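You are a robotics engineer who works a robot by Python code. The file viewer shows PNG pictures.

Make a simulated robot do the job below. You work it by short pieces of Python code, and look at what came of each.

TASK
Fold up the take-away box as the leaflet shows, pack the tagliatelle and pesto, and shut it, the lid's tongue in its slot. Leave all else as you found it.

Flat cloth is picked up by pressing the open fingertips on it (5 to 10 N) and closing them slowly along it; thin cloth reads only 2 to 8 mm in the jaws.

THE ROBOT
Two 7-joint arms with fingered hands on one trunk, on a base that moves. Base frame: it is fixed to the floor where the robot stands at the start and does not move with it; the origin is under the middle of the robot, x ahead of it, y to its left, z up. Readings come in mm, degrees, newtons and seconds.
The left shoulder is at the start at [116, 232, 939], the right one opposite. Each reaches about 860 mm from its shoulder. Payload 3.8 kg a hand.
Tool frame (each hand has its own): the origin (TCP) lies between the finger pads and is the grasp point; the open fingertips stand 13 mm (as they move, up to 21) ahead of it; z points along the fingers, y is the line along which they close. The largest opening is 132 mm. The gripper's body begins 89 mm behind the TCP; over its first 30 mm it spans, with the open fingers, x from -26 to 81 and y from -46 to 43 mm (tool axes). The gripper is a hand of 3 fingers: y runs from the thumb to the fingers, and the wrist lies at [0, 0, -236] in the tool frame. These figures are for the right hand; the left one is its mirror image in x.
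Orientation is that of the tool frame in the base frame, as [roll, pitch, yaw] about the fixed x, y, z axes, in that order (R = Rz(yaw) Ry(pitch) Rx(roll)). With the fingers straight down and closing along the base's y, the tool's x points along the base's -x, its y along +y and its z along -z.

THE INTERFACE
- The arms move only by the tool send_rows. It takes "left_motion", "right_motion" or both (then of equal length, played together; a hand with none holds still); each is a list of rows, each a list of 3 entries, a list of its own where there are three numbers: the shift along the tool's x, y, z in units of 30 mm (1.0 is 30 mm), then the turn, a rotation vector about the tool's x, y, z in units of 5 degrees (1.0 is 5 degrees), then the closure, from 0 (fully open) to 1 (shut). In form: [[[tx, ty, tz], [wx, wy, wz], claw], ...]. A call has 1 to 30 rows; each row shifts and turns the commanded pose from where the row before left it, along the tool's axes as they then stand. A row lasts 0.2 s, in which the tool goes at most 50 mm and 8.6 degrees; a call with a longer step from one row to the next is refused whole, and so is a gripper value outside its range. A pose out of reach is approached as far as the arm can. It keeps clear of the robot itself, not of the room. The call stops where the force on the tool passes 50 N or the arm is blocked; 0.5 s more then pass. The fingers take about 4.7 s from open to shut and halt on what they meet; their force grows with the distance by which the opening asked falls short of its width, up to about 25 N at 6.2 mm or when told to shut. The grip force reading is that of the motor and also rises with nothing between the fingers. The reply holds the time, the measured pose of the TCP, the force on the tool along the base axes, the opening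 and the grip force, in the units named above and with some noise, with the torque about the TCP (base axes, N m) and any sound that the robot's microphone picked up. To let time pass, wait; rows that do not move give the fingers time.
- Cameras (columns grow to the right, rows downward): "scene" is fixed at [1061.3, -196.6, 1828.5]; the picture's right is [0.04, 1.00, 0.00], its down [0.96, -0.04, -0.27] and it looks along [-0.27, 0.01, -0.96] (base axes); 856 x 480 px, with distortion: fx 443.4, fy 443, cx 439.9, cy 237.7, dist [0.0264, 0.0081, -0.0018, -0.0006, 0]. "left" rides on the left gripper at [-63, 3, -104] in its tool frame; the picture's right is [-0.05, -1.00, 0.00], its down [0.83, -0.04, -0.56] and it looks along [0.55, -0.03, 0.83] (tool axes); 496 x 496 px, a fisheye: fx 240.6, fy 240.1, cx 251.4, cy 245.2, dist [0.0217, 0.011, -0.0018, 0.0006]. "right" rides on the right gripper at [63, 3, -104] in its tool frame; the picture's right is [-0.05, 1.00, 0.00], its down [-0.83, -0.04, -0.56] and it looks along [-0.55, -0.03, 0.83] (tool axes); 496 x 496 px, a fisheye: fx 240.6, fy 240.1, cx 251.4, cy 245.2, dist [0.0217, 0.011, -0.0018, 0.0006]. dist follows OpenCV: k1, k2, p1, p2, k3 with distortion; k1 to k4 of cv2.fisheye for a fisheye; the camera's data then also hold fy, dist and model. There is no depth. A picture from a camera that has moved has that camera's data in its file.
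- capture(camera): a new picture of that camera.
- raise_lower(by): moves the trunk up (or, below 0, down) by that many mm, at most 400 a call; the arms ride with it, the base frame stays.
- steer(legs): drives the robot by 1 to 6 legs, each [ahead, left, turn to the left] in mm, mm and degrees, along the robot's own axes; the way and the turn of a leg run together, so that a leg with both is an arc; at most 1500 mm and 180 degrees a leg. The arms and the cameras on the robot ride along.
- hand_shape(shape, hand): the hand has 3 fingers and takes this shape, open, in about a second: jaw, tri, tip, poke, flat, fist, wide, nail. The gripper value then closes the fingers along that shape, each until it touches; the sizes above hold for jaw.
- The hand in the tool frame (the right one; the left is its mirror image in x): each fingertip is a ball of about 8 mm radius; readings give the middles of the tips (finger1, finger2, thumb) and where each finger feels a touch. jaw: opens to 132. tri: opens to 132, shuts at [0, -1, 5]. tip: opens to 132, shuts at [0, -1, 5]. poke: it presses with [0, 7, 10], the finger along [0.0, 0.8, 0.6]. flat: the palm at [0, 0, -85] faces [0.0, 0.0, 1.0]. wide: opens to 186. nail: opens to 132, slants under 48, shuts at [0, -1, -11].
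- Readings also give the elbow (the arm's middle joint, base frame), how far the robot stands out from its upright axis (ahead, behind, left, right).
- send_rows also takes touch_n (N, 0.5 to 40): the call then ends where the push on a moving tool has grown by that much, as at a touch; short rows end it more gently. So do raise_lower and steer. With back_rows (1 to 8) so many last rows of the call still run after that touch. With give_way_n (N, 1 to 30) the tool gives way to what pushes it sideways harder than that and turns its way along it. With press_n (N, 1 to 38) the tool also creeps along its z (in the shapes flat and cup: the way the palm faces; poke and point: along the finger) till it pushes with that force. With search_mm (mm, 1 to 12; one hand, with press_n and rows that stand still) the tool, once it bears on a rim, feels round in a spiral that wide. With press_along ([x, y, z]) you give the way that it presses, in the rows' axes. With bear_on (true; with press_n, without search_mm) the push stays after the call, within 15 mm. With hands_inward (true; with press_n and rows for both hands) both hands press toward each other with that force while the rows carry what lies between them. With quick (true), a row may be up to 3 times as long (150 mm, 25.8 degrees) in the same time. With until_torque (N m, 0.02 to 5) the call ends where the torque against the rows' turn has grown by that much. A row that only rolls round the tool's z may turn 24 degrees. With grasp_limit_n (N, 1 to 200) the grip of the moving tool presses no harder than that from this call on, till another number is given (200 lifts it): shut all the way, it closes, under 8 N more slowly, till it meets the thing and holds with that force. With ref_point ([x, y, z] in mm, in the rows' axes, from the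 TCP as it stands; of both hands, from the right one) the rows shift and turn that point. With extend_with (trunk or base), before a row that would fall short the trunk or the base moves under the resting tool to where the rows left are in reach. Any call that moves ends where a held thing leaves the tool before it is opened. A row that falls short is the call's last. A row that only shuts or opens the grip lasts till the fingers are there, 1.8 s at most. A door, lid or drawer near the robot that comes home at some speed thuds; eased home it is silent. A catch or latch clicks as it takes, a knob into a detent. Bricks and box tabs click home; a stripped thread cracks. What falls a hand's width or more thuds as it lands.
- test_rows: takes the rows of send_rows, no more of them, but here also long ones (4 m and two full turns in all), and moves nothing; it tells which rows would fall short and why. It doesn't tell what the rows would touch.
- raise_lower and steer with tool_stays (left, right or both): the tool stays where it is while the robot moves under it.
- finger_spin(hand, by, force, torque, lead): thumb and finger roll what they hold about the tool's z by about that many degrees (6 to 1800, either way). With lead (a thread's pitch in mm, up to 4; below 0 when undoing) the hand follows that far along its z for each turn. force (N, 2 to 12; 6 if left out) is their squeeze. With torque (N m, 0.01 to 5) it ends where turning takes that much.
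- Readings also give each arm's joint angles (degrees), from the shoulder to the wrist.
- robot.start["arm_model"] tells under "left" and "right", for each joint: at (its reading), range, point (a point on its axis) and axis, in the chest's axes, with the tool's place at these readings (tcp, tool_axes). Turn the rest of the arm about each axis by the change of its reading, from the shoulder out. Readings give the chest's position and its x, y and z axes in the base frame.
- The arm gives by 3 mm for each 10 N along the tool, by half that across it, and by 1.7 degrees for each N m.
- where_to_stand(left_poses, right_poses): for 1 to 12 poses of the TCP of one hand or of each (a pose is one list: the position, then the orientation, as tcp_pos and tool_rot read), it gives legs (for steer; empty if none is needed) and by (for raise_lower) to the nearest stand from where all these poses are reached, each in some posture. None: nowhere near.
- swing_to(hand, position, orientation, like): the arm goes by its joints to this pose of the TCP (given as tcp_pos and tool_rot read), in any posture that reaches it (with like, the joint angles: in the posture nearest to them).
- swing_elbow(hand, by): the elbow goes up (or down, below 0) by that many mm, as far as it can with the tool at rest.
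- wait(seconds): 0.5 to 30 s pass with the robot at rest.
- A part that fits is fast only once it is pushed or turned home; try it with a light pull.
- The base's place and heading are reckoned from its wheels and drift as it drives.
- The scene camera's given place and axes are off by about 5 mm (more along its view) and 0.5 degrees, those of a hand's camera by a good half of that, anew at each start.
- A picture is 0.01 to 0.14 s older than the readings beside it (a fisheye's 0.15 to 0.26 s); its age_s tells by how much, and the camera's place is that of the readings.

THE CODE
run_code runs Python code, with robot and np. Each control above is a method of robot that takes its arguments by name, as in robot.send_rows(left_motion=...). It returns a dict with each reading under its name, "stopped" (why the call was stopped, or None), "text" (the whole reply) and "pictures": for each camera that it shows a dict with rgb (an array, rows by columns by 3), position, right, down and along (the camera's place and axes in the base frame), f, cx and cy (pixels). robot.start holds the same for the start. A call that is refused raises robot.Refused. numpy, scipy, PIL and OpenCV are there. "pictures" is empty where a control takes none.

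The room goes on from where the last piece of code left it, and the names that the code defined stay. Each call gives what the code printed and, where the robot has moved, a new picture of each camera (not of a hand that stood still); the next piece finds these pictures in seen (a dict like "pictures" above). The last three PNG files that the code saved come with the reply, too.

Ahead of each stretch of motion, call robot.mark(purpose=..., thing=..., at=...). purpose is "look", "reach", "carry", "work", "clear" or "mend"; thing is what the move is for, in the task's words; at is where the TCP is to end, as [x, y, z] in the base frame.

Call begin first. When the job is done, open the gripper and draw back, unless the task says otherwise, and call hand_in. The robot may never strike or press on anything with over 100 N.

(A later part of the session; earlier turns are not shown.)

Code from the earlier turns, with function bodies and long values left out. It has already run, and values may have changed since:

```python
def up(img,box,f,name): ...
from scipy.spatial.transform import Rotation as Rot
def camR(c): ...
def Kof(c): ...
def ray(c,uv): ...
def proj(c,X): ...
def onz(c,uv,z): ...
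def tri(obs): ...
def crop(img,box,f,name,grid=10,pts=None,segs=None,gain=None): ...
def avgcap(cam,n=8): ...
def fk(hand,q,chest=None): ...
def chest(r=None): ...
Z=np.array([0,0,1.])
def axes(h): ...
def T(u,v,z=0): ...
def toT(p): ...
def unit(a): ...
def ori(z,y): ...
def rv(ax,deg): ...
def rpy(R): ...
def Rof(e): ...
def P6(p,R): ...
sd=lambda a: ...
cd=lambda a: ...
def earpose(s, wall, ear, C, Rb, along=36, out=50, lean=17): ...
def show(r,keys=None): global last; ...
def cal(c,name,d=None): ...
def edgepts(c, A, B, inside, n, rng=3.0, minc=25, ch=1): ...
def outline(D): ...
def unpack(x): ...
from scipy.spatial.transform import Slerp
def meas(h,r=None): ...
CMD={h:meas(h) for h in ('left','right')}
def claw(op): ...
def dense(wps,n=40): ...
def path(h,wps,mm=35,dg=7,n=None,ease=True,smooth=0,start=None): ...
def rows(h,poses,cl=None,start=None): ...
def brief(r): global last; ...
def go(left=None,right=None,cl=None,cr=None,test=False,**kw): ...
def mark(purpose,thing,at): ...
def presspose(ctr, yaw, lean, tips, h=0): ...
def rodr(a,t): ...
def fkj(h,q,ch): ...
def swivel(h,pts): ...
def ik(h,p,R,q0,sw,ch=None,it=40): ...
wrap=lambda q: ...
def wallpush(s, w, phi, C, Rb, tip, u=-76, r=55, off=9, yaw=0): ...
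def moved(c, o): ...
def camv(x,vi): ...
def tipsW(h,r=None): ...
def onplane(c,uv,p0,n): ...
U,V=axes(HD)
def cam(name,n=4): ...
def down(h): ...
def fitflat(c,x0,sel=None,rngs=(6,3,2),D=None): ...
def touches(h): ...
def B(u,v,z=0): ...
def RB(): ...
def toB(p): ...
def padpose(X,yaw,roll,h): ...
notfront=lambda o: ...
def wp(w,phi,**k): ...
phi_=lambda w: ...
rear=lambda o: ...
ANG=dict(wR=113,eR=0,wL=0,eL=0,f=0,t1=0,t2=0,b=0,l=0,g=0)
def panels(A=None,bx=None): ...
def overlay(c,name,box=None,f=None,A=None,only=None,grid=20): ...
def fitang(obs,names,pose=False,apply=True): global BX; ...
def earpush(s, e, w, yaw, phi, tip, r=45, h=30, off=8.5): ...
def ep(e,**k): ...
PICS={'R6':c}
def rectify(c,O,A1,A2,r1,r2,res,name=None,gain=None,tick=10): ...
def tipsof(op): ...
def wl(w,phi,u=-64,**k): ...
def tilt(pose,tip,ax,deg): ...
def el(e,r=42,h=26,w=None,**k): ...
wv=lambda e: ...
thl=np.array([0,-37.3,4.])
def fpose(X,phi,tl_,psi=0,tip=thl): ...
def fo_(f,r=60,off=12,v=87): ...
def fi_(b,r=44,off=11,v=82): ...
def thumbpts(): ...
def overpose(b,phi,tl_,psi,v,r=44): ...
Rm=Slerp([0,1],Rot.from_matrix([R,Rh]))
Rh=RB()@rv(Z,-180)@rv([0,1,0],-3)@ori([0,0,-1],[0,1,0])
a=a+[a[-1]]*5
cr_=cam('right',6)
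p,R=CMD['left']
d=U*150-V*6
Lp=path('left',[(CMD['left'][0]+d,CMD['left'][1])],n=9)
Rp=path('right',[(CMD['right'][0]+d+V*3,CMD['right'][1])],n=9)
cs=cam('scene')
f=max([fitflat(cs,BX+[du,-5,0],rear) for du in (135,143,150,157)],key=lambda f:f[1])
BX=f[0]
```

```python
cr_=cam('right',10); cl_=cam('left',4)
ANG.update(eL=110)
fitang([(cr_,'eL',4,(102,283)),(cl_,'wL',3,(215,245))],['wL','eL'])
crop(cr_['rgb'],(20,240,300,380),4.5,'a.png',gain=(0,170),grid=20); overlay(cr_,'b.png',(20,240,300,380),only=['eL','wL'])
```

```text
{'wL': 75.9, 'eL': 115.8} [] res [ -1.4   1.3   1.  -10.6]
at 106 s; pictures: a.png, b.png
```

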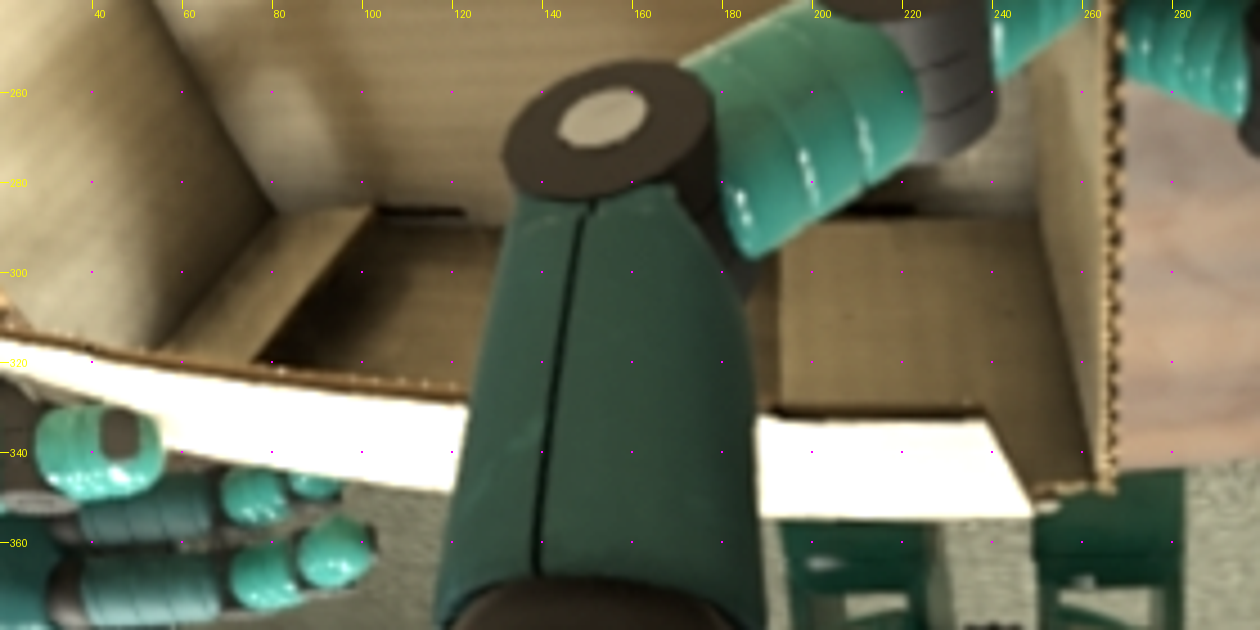

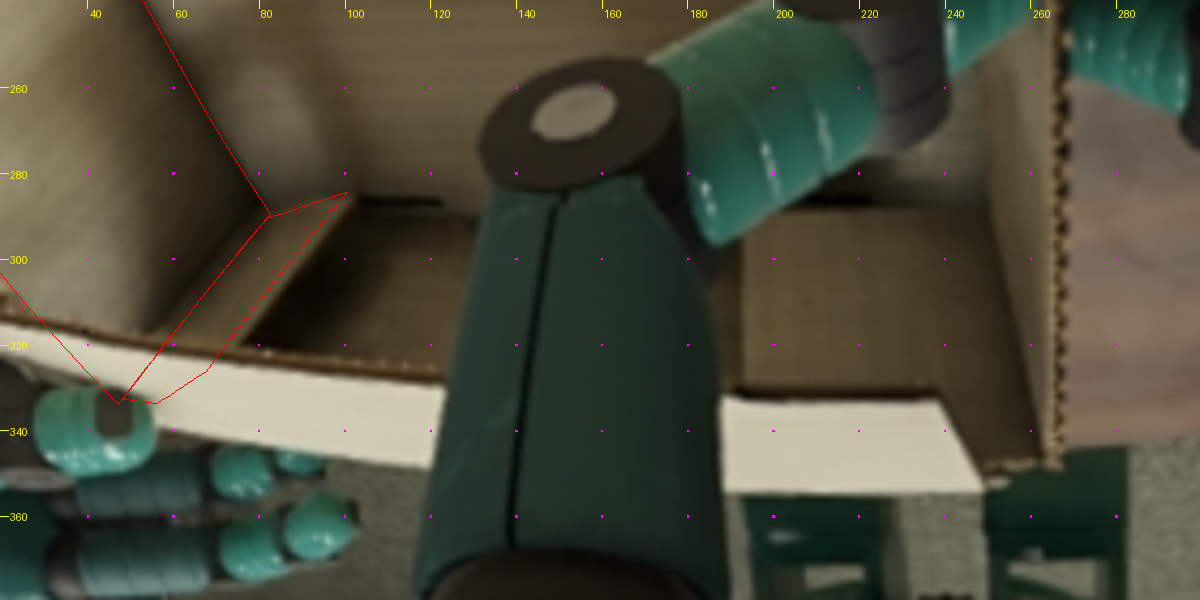

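```python
def corner(Tt,zf,yaw=48,op=None,M=None):
    # thumb tip Tt (box frame); fingers' middle at height zf along the diagonal
    dirh=np.array([-cd(yaw),sd(yaw),0]); Tt=np.array(Tt,float)
    if M is None:
        d=op+17.3; M=Tt+dirh*np.sqrt(d*d-(zf-Tt[2])**2); M[2]=zf
    else:
        M=np.array([M[0],M[1],zf],float); Tt[1]=M[1]-(Tt[0]-M[0])*np.tan(np.radians(yaw)); d=np.linalg.norm(M-Tt); op=d-17.3
    y=unit(M-Tt); z=unit(-Z+y*y[2]); R=RB()@ori(z,y)
    return (B(*M)-R@np.array([0,op/2+8,5]),R),op
Tn=toB(CMD['left'][0]+CMD['left'][1]@thl); print(Tn)
(pe_,Re),_=corner((-38,70,93),56,op=68)
Rs=Slerp([0,1],Rot.from_matrix([CMD['left'][1],Re])); n=14
ts=np.cumsum(np.r_[.4,np.ones(n-2),.4]); ts/=ts[-1]
a=[];ops=[]
for t in ts:
    op=np.interp(t,[0,.4],[56,68]); R=Rs(t).as_matrix(); Tt=Tn+(np.array([-38,70,93])-Tn)*t
    a.append((B(*Tt)-R@tipsof(op)[2],R)); ops.append(op); print(toB(a[-1][0]+tipsof(op)@R.T).ravel())
go(left=a,test=True)
```

```text
[-40.3  66.8  94.6]
[-112.8   63.5   74.9 -103.5   71.4   54.2  -40.2   66.9   94.5]
[-113.9   66.9   70.7 -103.7   76.2   51.1  -40.1   67.1   94.4]
[-114.7   70.7   66.8 -103.6   81.4   48.3  -39.9   67.4   94.3]
[-115.3   75.    63.  -103.3   86.9   45.9  -39.7   67.6   94.2]
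[-115.7   79.7   59.5 -102.8   92.7   43.9  -39.5   67.9   94. ]
[-115.2   84.6   56.6 -101.5   98.5   42.6  -39.3   68.1   93.9]
[-113.2   89.2   55.   -98.8  103.9   42.7  -39.2   68.4   93.8]
[-111.1   93.9   53.9  -95.9  109.2   43.4  -39.    68.6   93.7]
[-108.8   98.6   53.1  -93.   114.4   44.5  -38.8   68.9   93.5]
[-106.5  103.3   52.8  -90.1  119.5   46.1  -38.6   69.1   93.4]
[-104.1  108.    53.   -87.1  124.3   48.2  -38.4   69.4   93.3]
[-101.6  112.5   53.6  -84.2  128.9   50.8  -38.3   69.6   93.2]
[-99.1 117.   54.6 -81.4 133.2  53.8 -38.1  69.9  93. ]
[-98.1 118.8  55.1 -80.2 134.8  55.1 -38.   70.   93. ]
14 every row is in reach
left fingertips at the last pose, as now bent (base frame): [[652.0, 124.0, 841.0], [632.0, 112.0, 841.0], [674.0, 61.0, 873.0]]
at 106 s; pictures: scene
```

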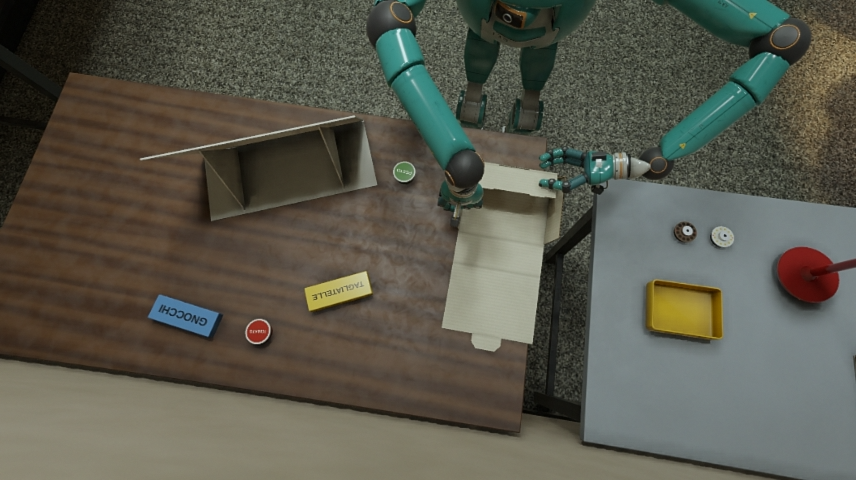

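```python
mark('work','take-away box: left front corner',a[-1][0])
r=go(left=a,cl=[claw(o) for o in ops]); touches('left'); touches('right')
cs=cam('scene'); f=fitflat(cs,BX,rear); print(f); BX=f[0]; print(toB(tipsW('left')))
overlay(cam('left'),'a.png',(40,60,460,420),only=['wL','f','in']); crop(cam('right')['rgb'],(0,240,300,400),4,'b.png',gain=(0,200),grid=20)
```

```text
t 109.0 stopped: None ["left joints allow a turn about the tool's z of: [190.0, -160.0]"] chest [155.1, 58.3, 1053.8]
  left T [-209.2  181.1   81.8] err [2.2 1.5 4. ] [-0.4 -0.6  0.1] F [-1.4 -0.9  3.6] M [-0.15, -0.13, -0.07] op 66.1 0.0 
     q [159.0, 65.7, -142.0, 116.8, -69.7, 24.1, 10.9] elbowT [-438.5  439.4  472.2] tips [[-11.9, 41.6, 5.0], [11.9, 42.3, 4.5], [-0.2, -41.7, 4.3]] {'left_touch': [None, None, [-5.6, -45.9, 12.9]], "left joints allow a turn about the tool's z of": [190.0, -160.0]}
  right T [-116.6  -34.6   65.7] err [ 0.9  2.4 -0.4] [0. 0. 0.] F [ 0.5  1.8 -0.2] M [0.0, 0.0, -0.01] op 7.3 13.8 
     q [131.3, 37.7, -107.0, 58.2, 120.6, -79.4, 132.0] elbowT [-337.4 -208.8  357.9] tips [[12.6, 11.3, 3.3], [-12.2, 11.4, 4.2], [0.4, -4.8, 1.3]] {'right_touch': [[12.8, 4.8, 2.5], [-11.1, 4.8, 3.5], [-0.2, 2.0, 1.8]]}
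   touch left [-5.4 -4.2  8.6] 11.0 T [-174.5  149.1   90.7]
   touch right [ 0.2 -6.5 -0.8] 6.6 T [-104.1  -39.6   62.5]
   touch right [ 1.1 -6.6 -0.7] 6.7 T [-128.   -39.2   62.9]
   touch right [-0.6  6.8  0.5] 6.8 T [-117.   -36.6   63.9]
(array([-146.1,   78.3,   -3. ]), 66, 0.08)
[[ -83.8  133.1   58.9]
 [-101.6  117.3   58.9]
 [ -41.2   71.1   96.5]]
at 109 s; pictures: scene, left, a.png, b.png
```

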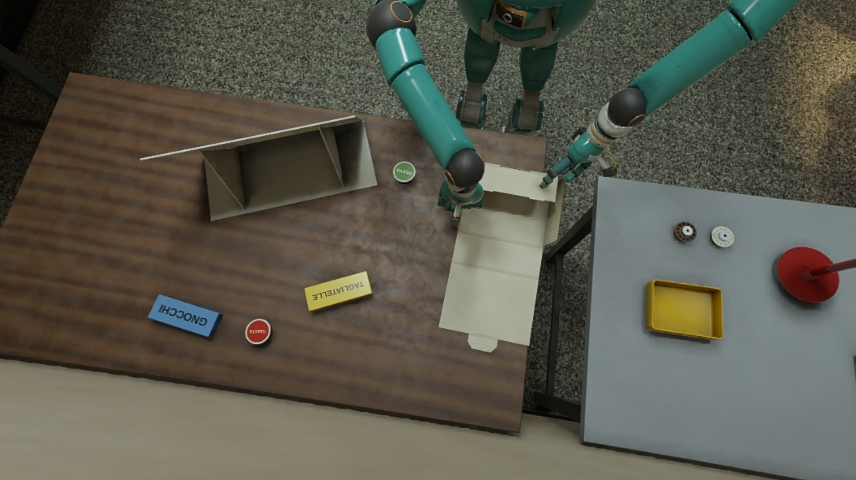

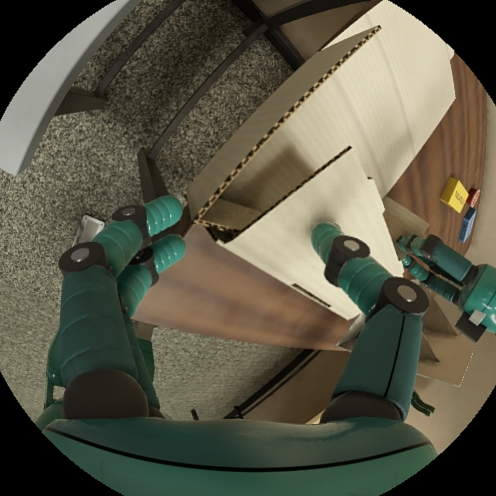

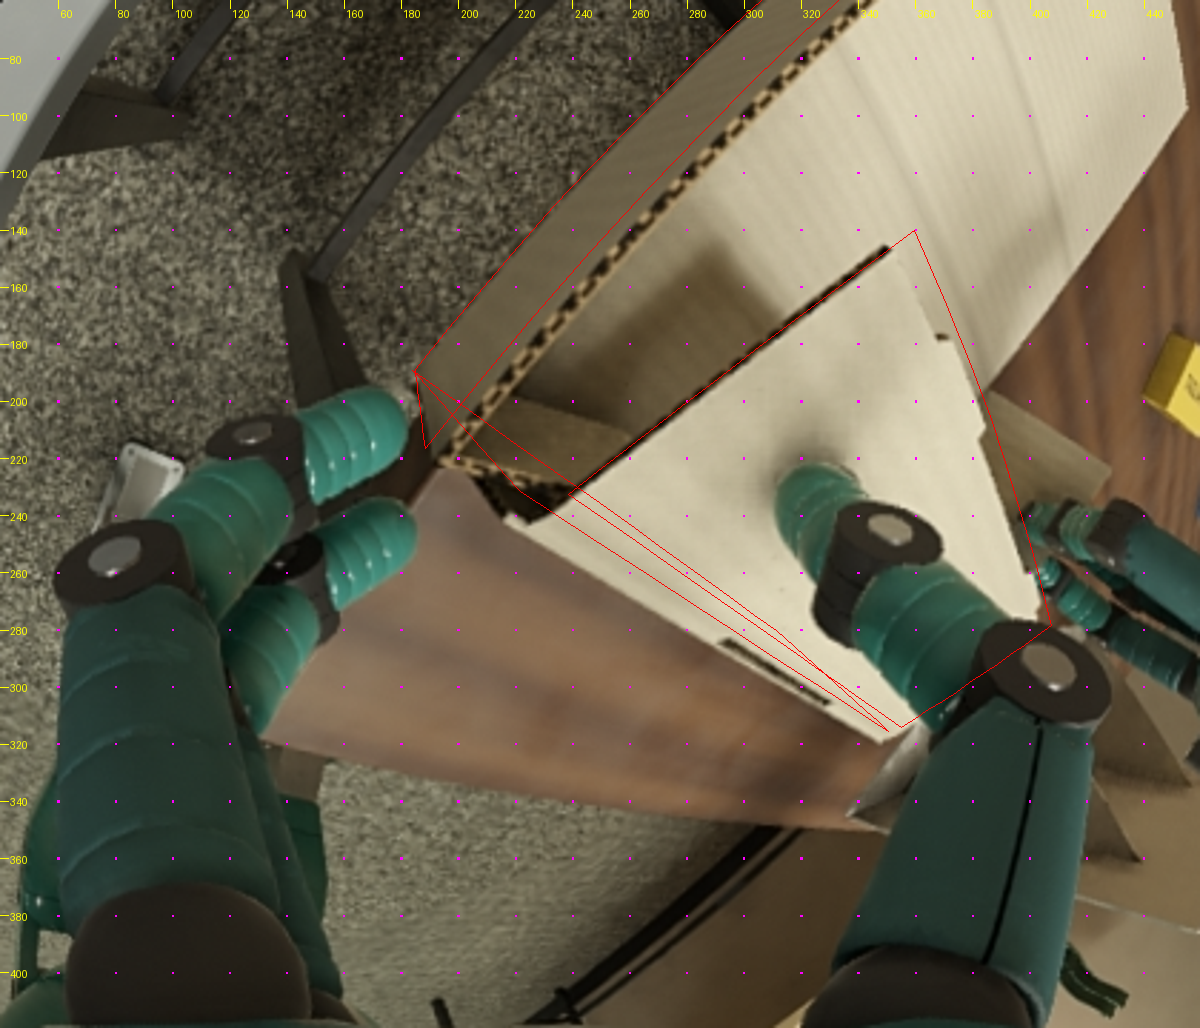

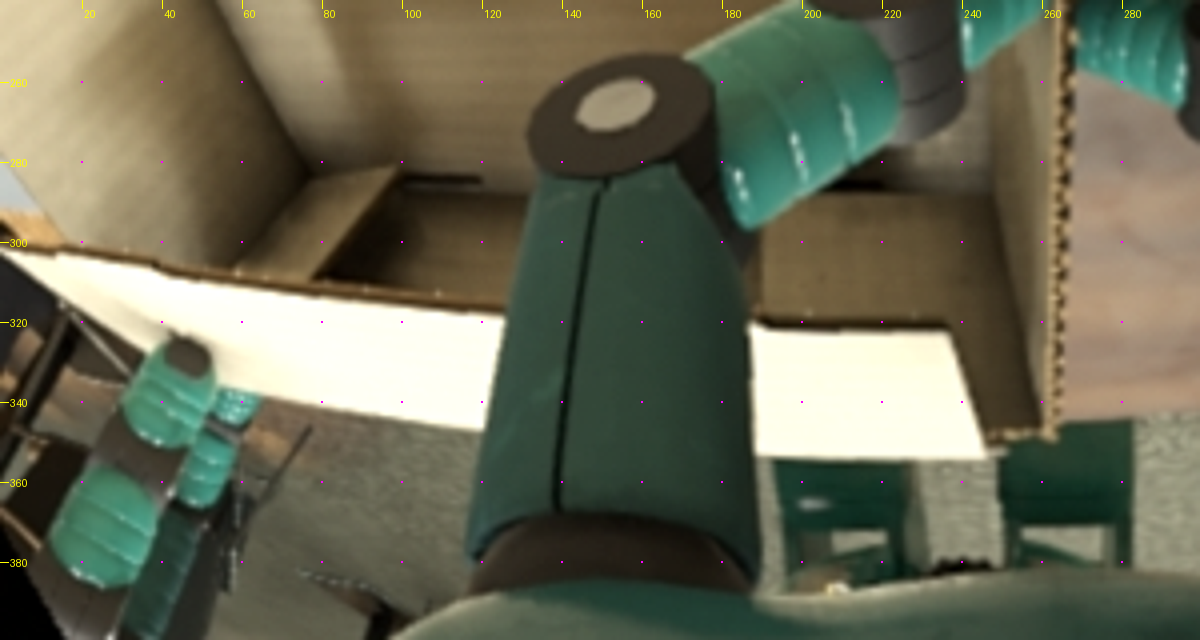

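```python
CMD['left']=meas('left')
(p1,R1_),op=corner((-33,0,97),57,M=(-82,107.5)); print(op)
p,R=CMD['left']; Rb=RB()
Lp=path('left',[(p+Rb@[8,-2,1],R),(p1,R1_)],n=7)
Rp=path('right',[(CMD['right'][0]+Rb@[0,7,0],rv(Z,-1.3)@CMD['right'][1])],n=7)
mark('work','take-away box: side walls',p1)
r=go(Lp,Rp); touches('left'); touches('right')
cs=cam('scene'); f=fitflat(cs,BX,rear); print(f); BX=f[0]; print(toB(tipsW('left')),toB(tipsW('right')))
ANG.update(wL=88,wR=88,f=89,t2=32)
overlay(cam('left'),'a.png',(40,60,460,420),only=['wL','f','in']); crop(cam('right')['rgb'],(0,240,300,400),4,'b.png',gain=(0,200),grid=20)
```

```text
66.14182308403043
t 110.9 stopped: None ["left joints allow a turn about the tool's z of: [190.0, -170.0]", "right joints allow a turn about the tool's z of: [40.0, -310.0]"] chest [154.9, 59.2, 1053.8]
  left T [-202.4  165.7   78.6] err [-1.2  2.  -2.5] [0.2 0.6 0.2] F [-0.4  3.3  3.8] M [-0.08, -0.05, 0.02] op 68.9 0.0 
     q [149.2, 69.7, -128.4, 115.8, -78.1, 30.3, 15.5] elbowT [-427.5  459.1  438.6] tips [[-12.6, 43.6, 4.8], [11.9, 42.3, 4.5], [-0.4, -43.9, 4.0]] {'left_touch': [[-7.4, 38.1, 7.8], None, [-2.9, -44.4, 11.6]], "left joints allow a turn about the tool's z of": [190.0, -170.0]}
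  right T [-116.9  -29.5   66.9] err [0.3 0.5 0.8] [-0.2 -0.1  0.2] F [ 1.5 -2.3 -0.7] M [-0.05, 0.06, 0.0] op 7.2 14.2 
     q [131.9, 37.3, -107.2, 58.6, 120.7, -79.3, 133.8] elbowT [-338.5 -206.2  359.5] tips [[11.9, 11.5, 4.1], [-12.2, 11.4, 4.2], [0.4, -4.8, 1.3]] {'right_touch': [[11.4, 6.3, 3.4], [-11.7, 4.8, 4.2], [0.2, 3.1, 0.7]], "right joints allow a turn about the tool's z of": [40.0, -310.0]}
   touch left [ 5.2 -5.5  3. ] 8.1 T [-215.7  193.5   53.7]
   touch left [-2.5 -0.5  7.6] 8.0 T [-171.9  133.    89.3]
   touch right [-0.5 -5.2 -0.7] 5.3 T [-106.   -36.3   62.9]
   touch right [ 0.5 -6.6  0. ] 6.6 T [-129.   -33.9   63.5]
   touch right [-0.2  7.9 -0.6] 7.9 T [-116.9  -32.6   66.2]
(array([-145.9,   76.8,   -4. ]), 66, 0.1)
[[-78.3 119.8  53.8]
 [-95.4 102.3  54.8]
 [-34.4  55.6  95.7]] [[  48.3 -115.2   62.2]
 [  24.3 -115.8   63.6]
 [  36.5  -99.2   65.5]]
at 111 s; pictures: scene, right, left, a.png, b.png
```

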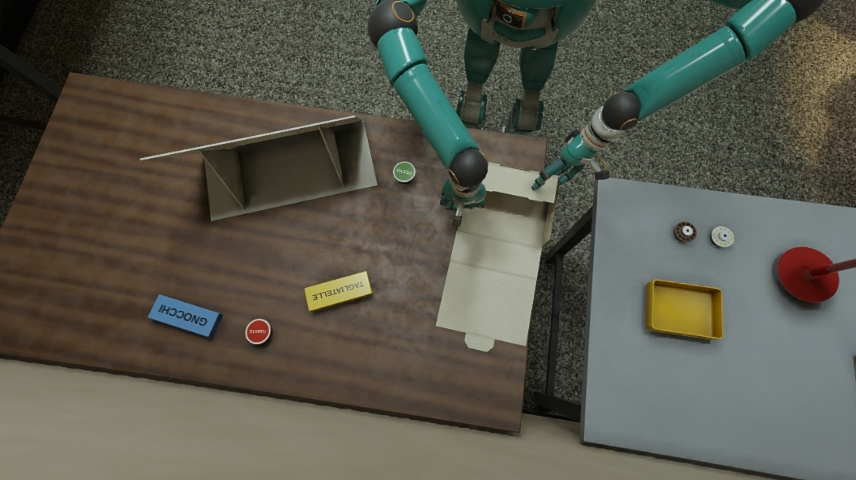

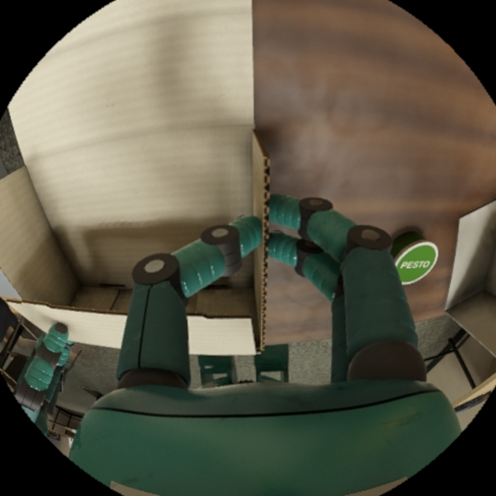

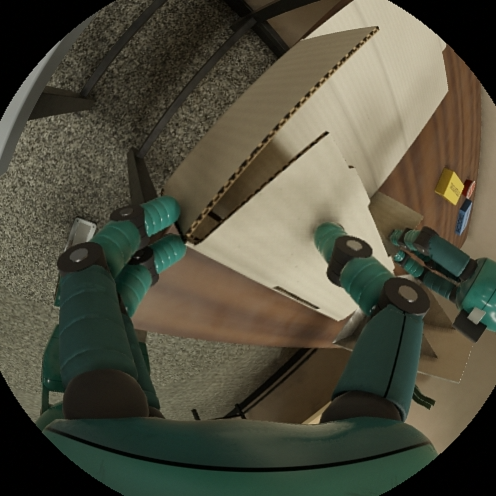

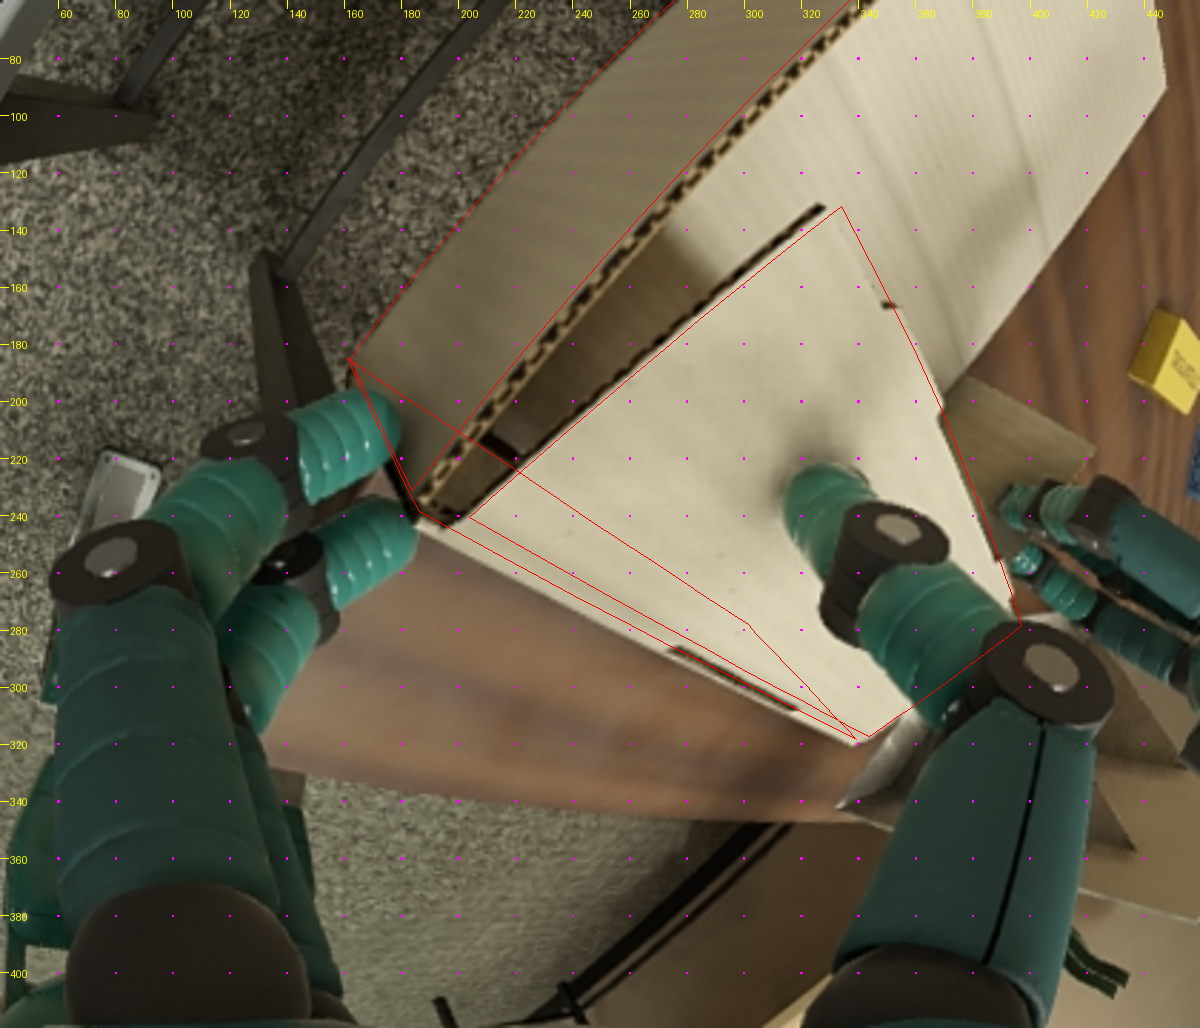

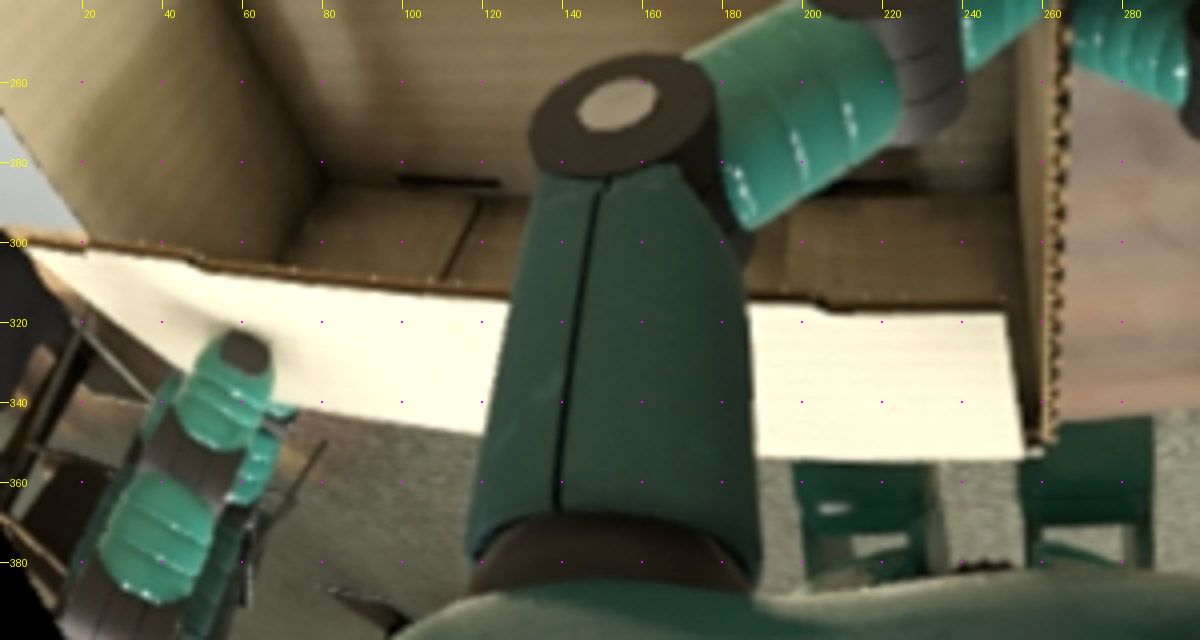

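```python
CMD['left']=meas('left')
def roll(b,zf,M=(-83,110),r=45,yaw=48): return corner((-74+r*sd(b)-9*cd(b),0,78.5+r*cd(b)+9*sd(b)),zf,M=M,yaw=yaw)
seq=[roll(b,55,M=(np.interp(b,[79,100],[-86.5,-83]),110)) for b in (84,91,99,107,115,122,128)]
print([round(o,1) for _,o in seq])
a=[s for s,_ in seq]
mark('work','take-away box: inner front wall',a[-1][0])
r=go(left=a,cl=[claw(o) for _,o in seq]); touches('left'); touches('right')
cs=cam('scene'); f=fitflat(cs,BX,rear); print(f); BX=f[0]; print(toB(tipsW('left')),toB(tipsW('right')))
ANG.update(t1=64,t2=64)
overlay(cam('left'),'a.png',(40,60,460,420),only=['wL','f','in']); crop(cam('right')['rgb'],(0,220,300,400),4,'b.png',gain=(0,220),grid=20)
```

```text
[np.float64(73.6), np.float64(71.7), np.float64(68.7), np.float64(66.6), np.float64(63.8), np.float64(60.7), np.float64(57.5)]
t 112.8 stopped: None ["left joints allow a turn about the tool's z of: [180.0, -180.0]"] chest [154.9, 59.1, 1053.9]
  left T [-198.7  162.1   61.5] err [-0.2 -1.4  0.1] [-0.1 -0.5  0.1] F [0.6 0.6 3.8] M [-0.13, -0.06, 0.02] op 58.7 0.0 
     q [143.6, 53.4, -120.0, 95.8, -62.0, 59.6, 5.4] elbowT [-373.4  379.5  423.4] tips [[-11.3, 36.4, 5.5], [11.8, 36.5, 5.8], [0.3, -39.6, 3.8]] {'left_touch': [None, None, [5.2, -40.8, 13.2]], "left joints allow a turn about the tool's z of": [180.0, -180.0]}
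  right T [-117.1  -29.5   66.9] err [0.1 0.5 0.8] [-0.2 -0.1  0.2] F [ 0.2 -0.8  1.2] M [-0.06, 0.0, -0.02] op 7.2 14.5 
     q [131.8, 37.2, -107.2, 58.6, 120.7, -79.3, 133.9] elbowT [-338.5 -206.2  359.5] tips [[11.9, 11.5, 4.1], [-12.2, 11.4, 4.2], [0.4, -4.8, 1.3]] {'right_touch': [[11.7, 5.9, 3.6], [-11.2, 5.1, 3.6], [0.2, 2.8, 1.2]]}
   touch left [ 4.9 -1.2  9.4] 10.7 T [-177.2  126.4   50.1]
   touch right [-0.2 -5.6 -0.5] 5.6 T [-105.9  -35.8   62.7]
   touch right [ 1.  -6.3 -0.6] 6.4 T [-128.7  -34.2   64. ]
   touch right [-0.2  7.6 -0.1] 7.6 T [-117.1  -32.3   65.7]
(array([-145.8,   76.3,   -4.4]), 66, 0.08)
[[-75.4 115.7  54.4]
 [-92.4 100.2  54. ]
 [-32.7  52.   59.5]] [[  48.8 -114.4   62.2]
 [  24.7 -115.2   63.6]
 [  36.8  -98.5   65.5]]
at 113 s; pictures: scene, left, a.png, b.png
```

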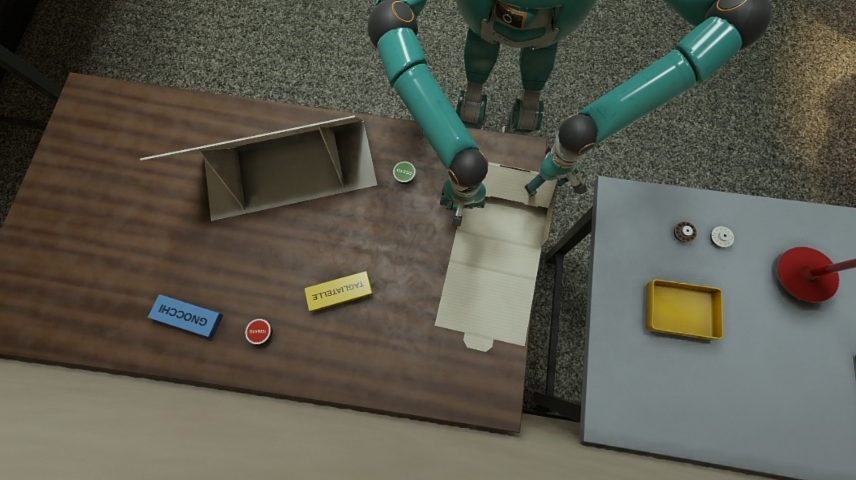

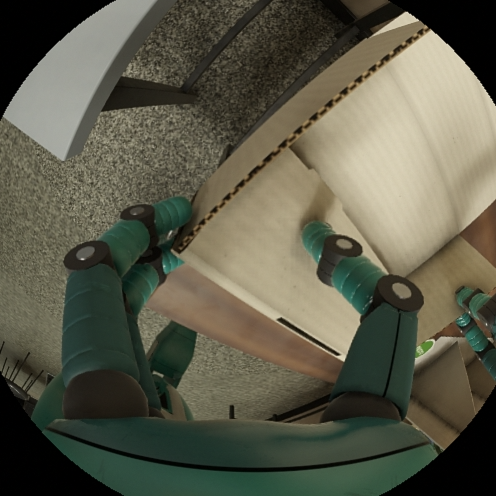

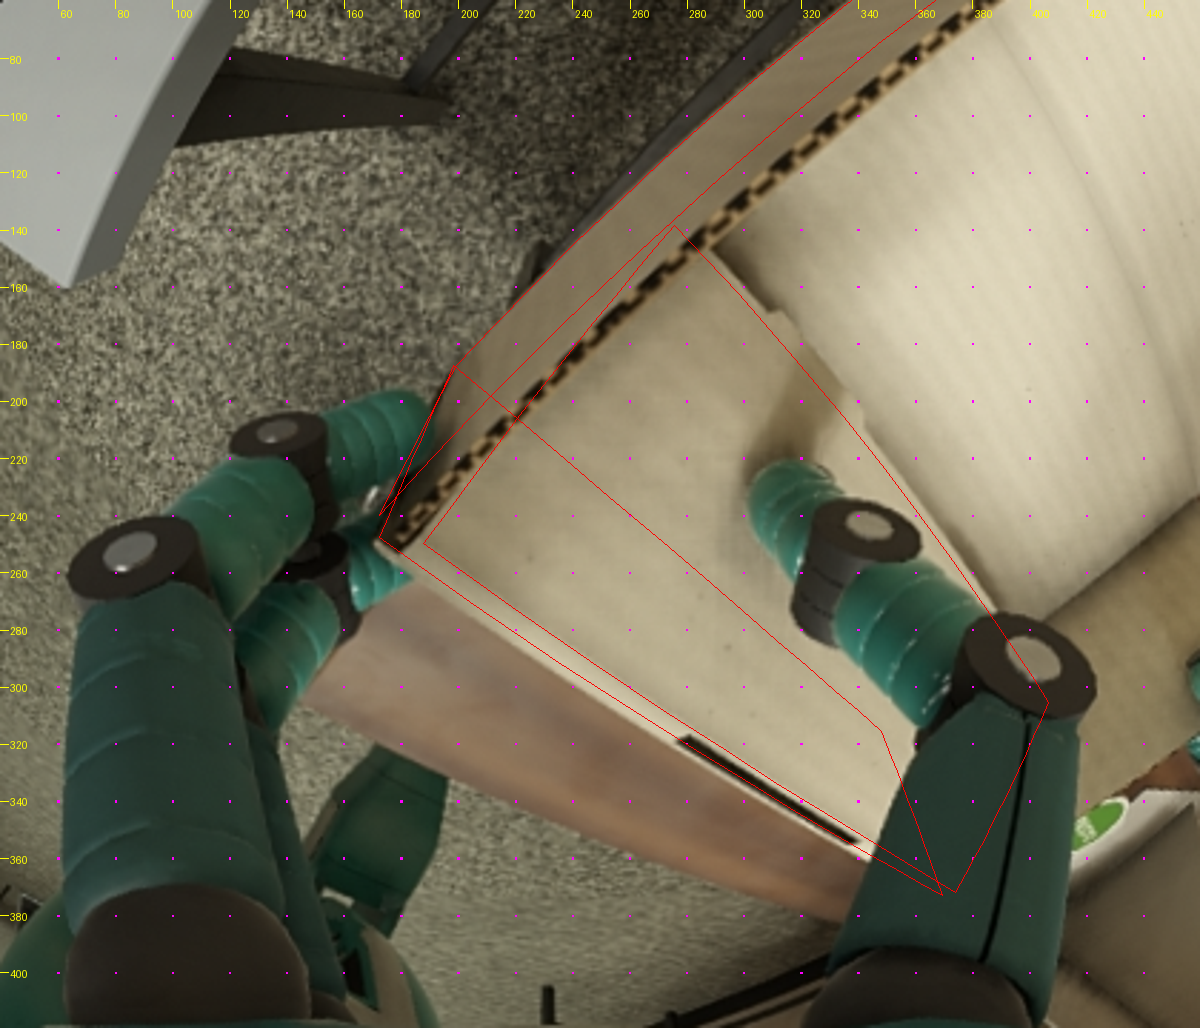

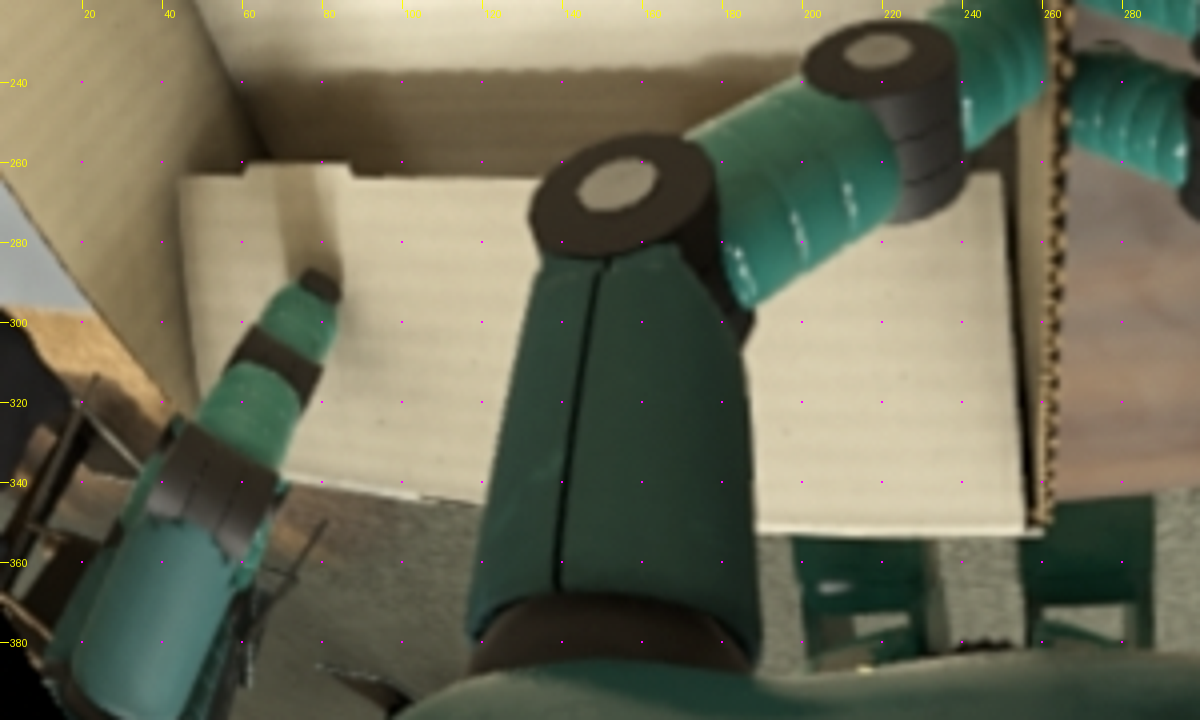

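```python
seq=[roll(b,np.interp(b,[128,180],[55,42]),M=(-82.5,110)) for b in (135,142,149,156,162,168,173,177,180)]
print([round(o,1) for _,o in seq])
a=[s for s,_ in seq]
go(left=a,test=True)
mark('work','take-away box: inner front wall',a[-1][0])
r=go(left=a+[a[-1]],cl=[claw(o) for _,o in seq]+[claw(seq[-1][1])]); touches('left'); touches('right')
cs=cam('scene'); f=fitflat(cs,BX,rear); print(f); BX=f[0]; print(toB(tipsW('left')),toB(tipsW('right')))
ANG.update(t1=90,t2=90,f=90)
overlay(cam('left'),'a.png',(40,60,460,420),only=['wL','f','in','sL','sR']); crop(cam('right',8)['rgb'],(0,220,300,400),4,'b.png',gain=(0,220),grid=20)
```

```text
[np.float64(52.5), np.float64(47.5), np.float64(41.8), np.float64(35.5), np.float64(29.7), np.float64(23.5), np.float64(18.1), np.float64(13.6), np.float64(10.2)]
9 every row is in reach
left fingertips at the last pose, as now bent (base frame): [[650.0, 129.0, 830.0], [628.0, 119.0, 830.0], [671.0, 59.0, 808.0]]
t 114.9 stopped: None ["left joints allow a turn about the tool's z of: [180.0, -180.0]"] chest [156.4, 59.3, 1052.0]
  left T [-205.7  175.    50.2] err [ 5.4 -6.3  7.5] [-0.5 -1.3  0.6] F [ 6.7 -5.8 13.7] M [-0.33, -0.21, 0.27] op 26.4 13.6 
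     q [140.4, 41.5, -121.0, 81.0, -56.2, 78.2, 0.8] elbowT [-351.1  317.6  403.1] tips [[-12.9, 14.2, 3.0], [12.2, 17.9, 3.7], [0.0, -17.5, 1.6]] {'left_touch': [[-7.3, 10.8, 2.4], [7.9, 14.8, 2.7], [4.1, -17.3, 10.1]], "left joints allow a turn about the tool's z of": [180.0, -180.0]}
  right T [-118.6  -30.7   67. ] err [-1.4 -0.7  0.9] [-0.2 -0.1  0.2] F [-1.2  1.3  2. ] M [-0.04, 0.01, -0.05] op 5.7 14.0 
     q [131.8, 37.2, -107.1, 58.6, 120.8, -79.4, 133.9] elbowT [-338.5 -206.2  359.5] tips [[11.3, 12.0, 5.4], [-11.9, 11.8, 4.3], [0.4, -4.8, 1.3]] {'right_touch': [[11.4, 5.9, 4.3], [-10.3, 4.8, 4.2], [0.1, 2.0, 0.8]]}
   touch left [ 5.6 -3.4 -0.6] 6.6 T [-206.8  188.2   51.1]
   touch left [-4.3 -3.1 -1. ] 5.4 T [-221.2  181.8   51.8]
   touch left [4.1 0.2 8.5] 9.4 T [-200.4  161.8   35.5]
   touch right [ 0.1 -6.1 -1.1] 6.2 T [-107.7  -37.    62.1]
   touch right [ 1.6 -7.  -0.1] 7.2 T [-129.3  -35.1   63.5]
   touch right [-0.3  6.8 -0.5] 6.8 T [-118.6  -32.7   66.2]
(array([-146.2,   76. ,   -4.5]), 66, 0.08)
[[-67.4 113.4  51.6]
 [-88.4  99.1  51.7]
 [-56.   82.1  43.6]] [[  47.3 -115.9   61.1]
 [  24.2 -116.6   63.6]
 [  35.9  -99.5   65.6]]
at 115 s; pictures: scene, left, a.png, b.png
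```

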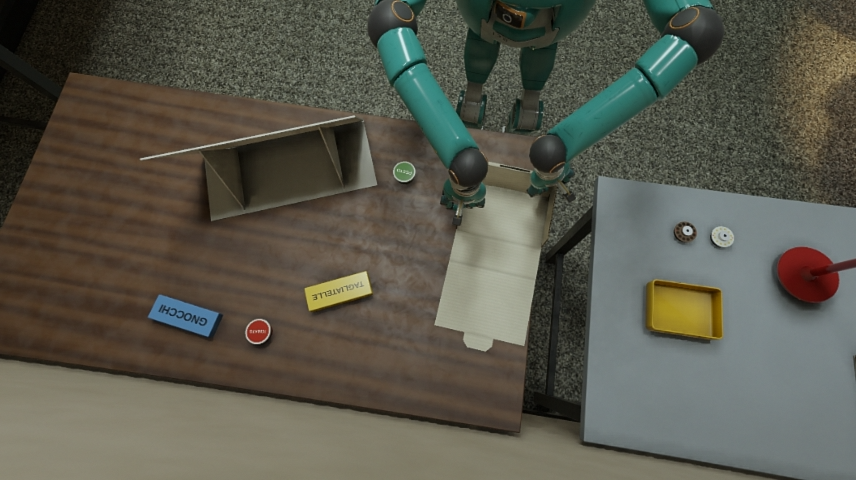

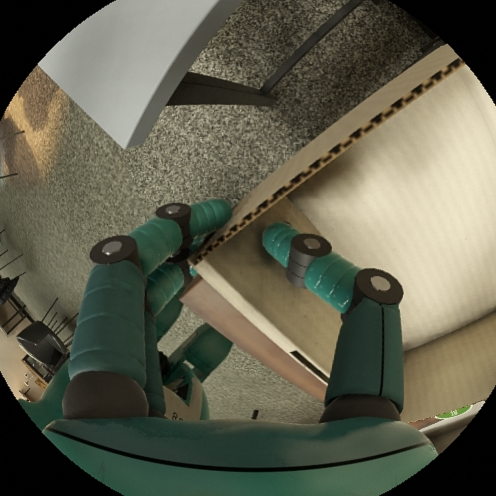

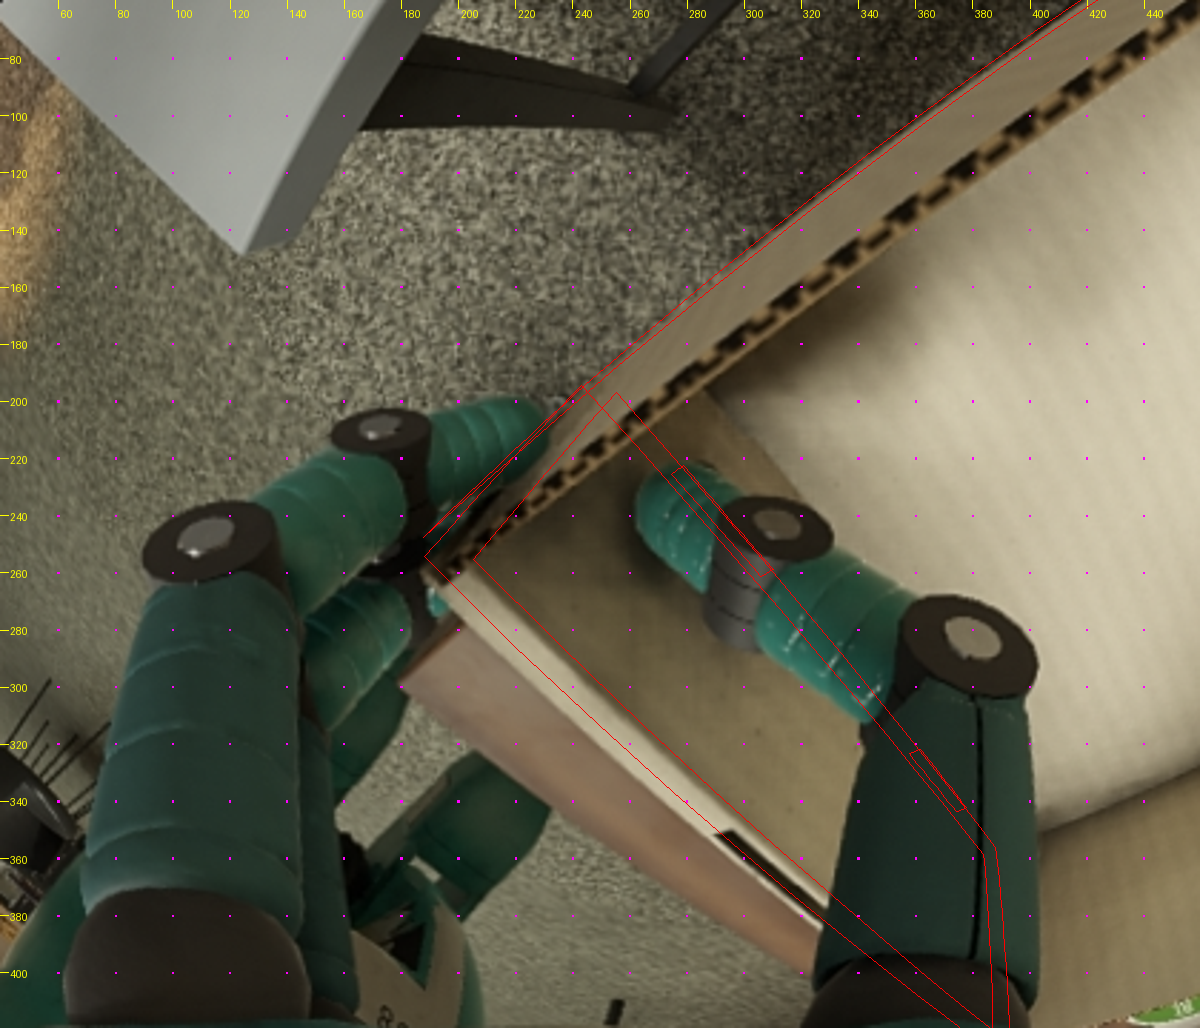

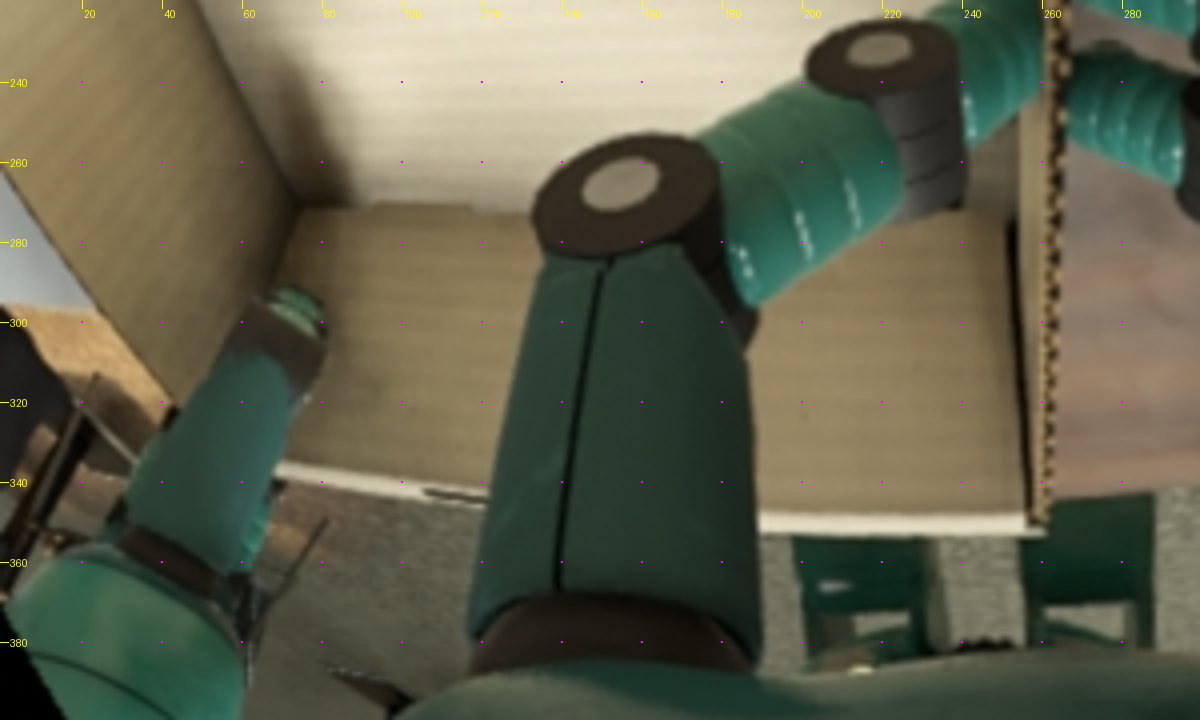

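```python
ANG.update(t2=77); cr_=cam('right'); cl_=cam('left')
fitang([(cr_,'in',2,(74,272)),(cr_,'in',1,(251,274))],['t2'])
p,R=CMD['left']
s1,o1=corner((-52,0,44),52,M=(-81,109)); s2,o2=corner((-46,0,15),24,M=(-81,109)); print(o1,o2)
a=[s1,s1]+path('left',[s2],n=4,start=s1,ease=False)
mark('work','take-away box: inner front wall',s2[0])
r=go(left=a,cl=[claw(o1)]*2+[claw(o2)]*4); touches('left')
cs=cam('scene'); f=fitflat(cs,BX,rear); print(f); BX=f[0]; print(toB(tipsW('left')))
overlay(cam('left'),'a.png',(40,60,460,420),only=['in','sL','sR']); crop(cam('right',8)['rgb'],(0,220,300,400),4,'b.png',gain=(0,220),grid=20)
```

```text
{'t2': 72.4} [] res [-0.8  0.8 -1.1  0.1]
26.77198648754199 35.775311526797935
t 116.6 stopped: None ["left joints allow a turn about the tool's z of: [180.0, -180.0]"] chest [155.2, 59.0, 1053.0]
  left T [-203.4  169.5   22.8] err [-1.  -0.6 -1.7] [0.5 0.1 0.2] F [-3.3  0.8  3.2] M [0.03, 0.01, 0.02] op 35.8 7.0 
     q [139.1, 43.9, -121.5, 85.7, -58.5, 68.8, 2.2] elbowT [-350.2  334.2  399. ] tips [[-11.7, 23.5, 4.4], [12.3, 24.5, 5.2], [-0.2, -23.9, 3.5]] {'left_touch': [[-6.1, 19.0, 2.7], [6.6, 20.9, 3.5], [5.4, -19.8, 5.7]], "left joints allow a turn about the tool's z of": [180.0, -180.0]}
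  right T [-117.9  -30.1   65.7] err [-0.7 -0.1 -0.4] [-0.3 -0.2  0.2] F [ 1.5 -0.2  2.6] M [-0.06, 0.01, 0.03] op 5.3 14.2 
     q [131.8, 37.2, -107.1, 58.4, 120.7, -79.4, 133.8] elbowT [-336.4 -203.4  357.6] tips [[11.3, 12.0, 5.4], [-11.9, 11.8, 4.3], [0.4, -4.8, 1.3]] {'right_touch': [[12.4, 5.7, 4.1], [-11.4, 4.7, 4.4], [0.5, 3.5, 0.9]]}
   touch left [ 5.6 -4.5 -1.7] 7.4 T [-210.4  188.4   23.5]
   touch left [-5.7 -3.6 -1.7] 7.0 T [-221.6  182.2   23. ]
   touch left [5.6 4.1 2.2] 7.3 T [-196.4  151.6   13.7]
(array([-146.3,   75.4,   -3.9]), 66, 0.07)
[[-70.6 115.6  22.7]
 [-89.3 100.5  22. ]
 [-48.1  73.   15.1]]
at 117 s; pictures: scene, left, a.png, b.png
```

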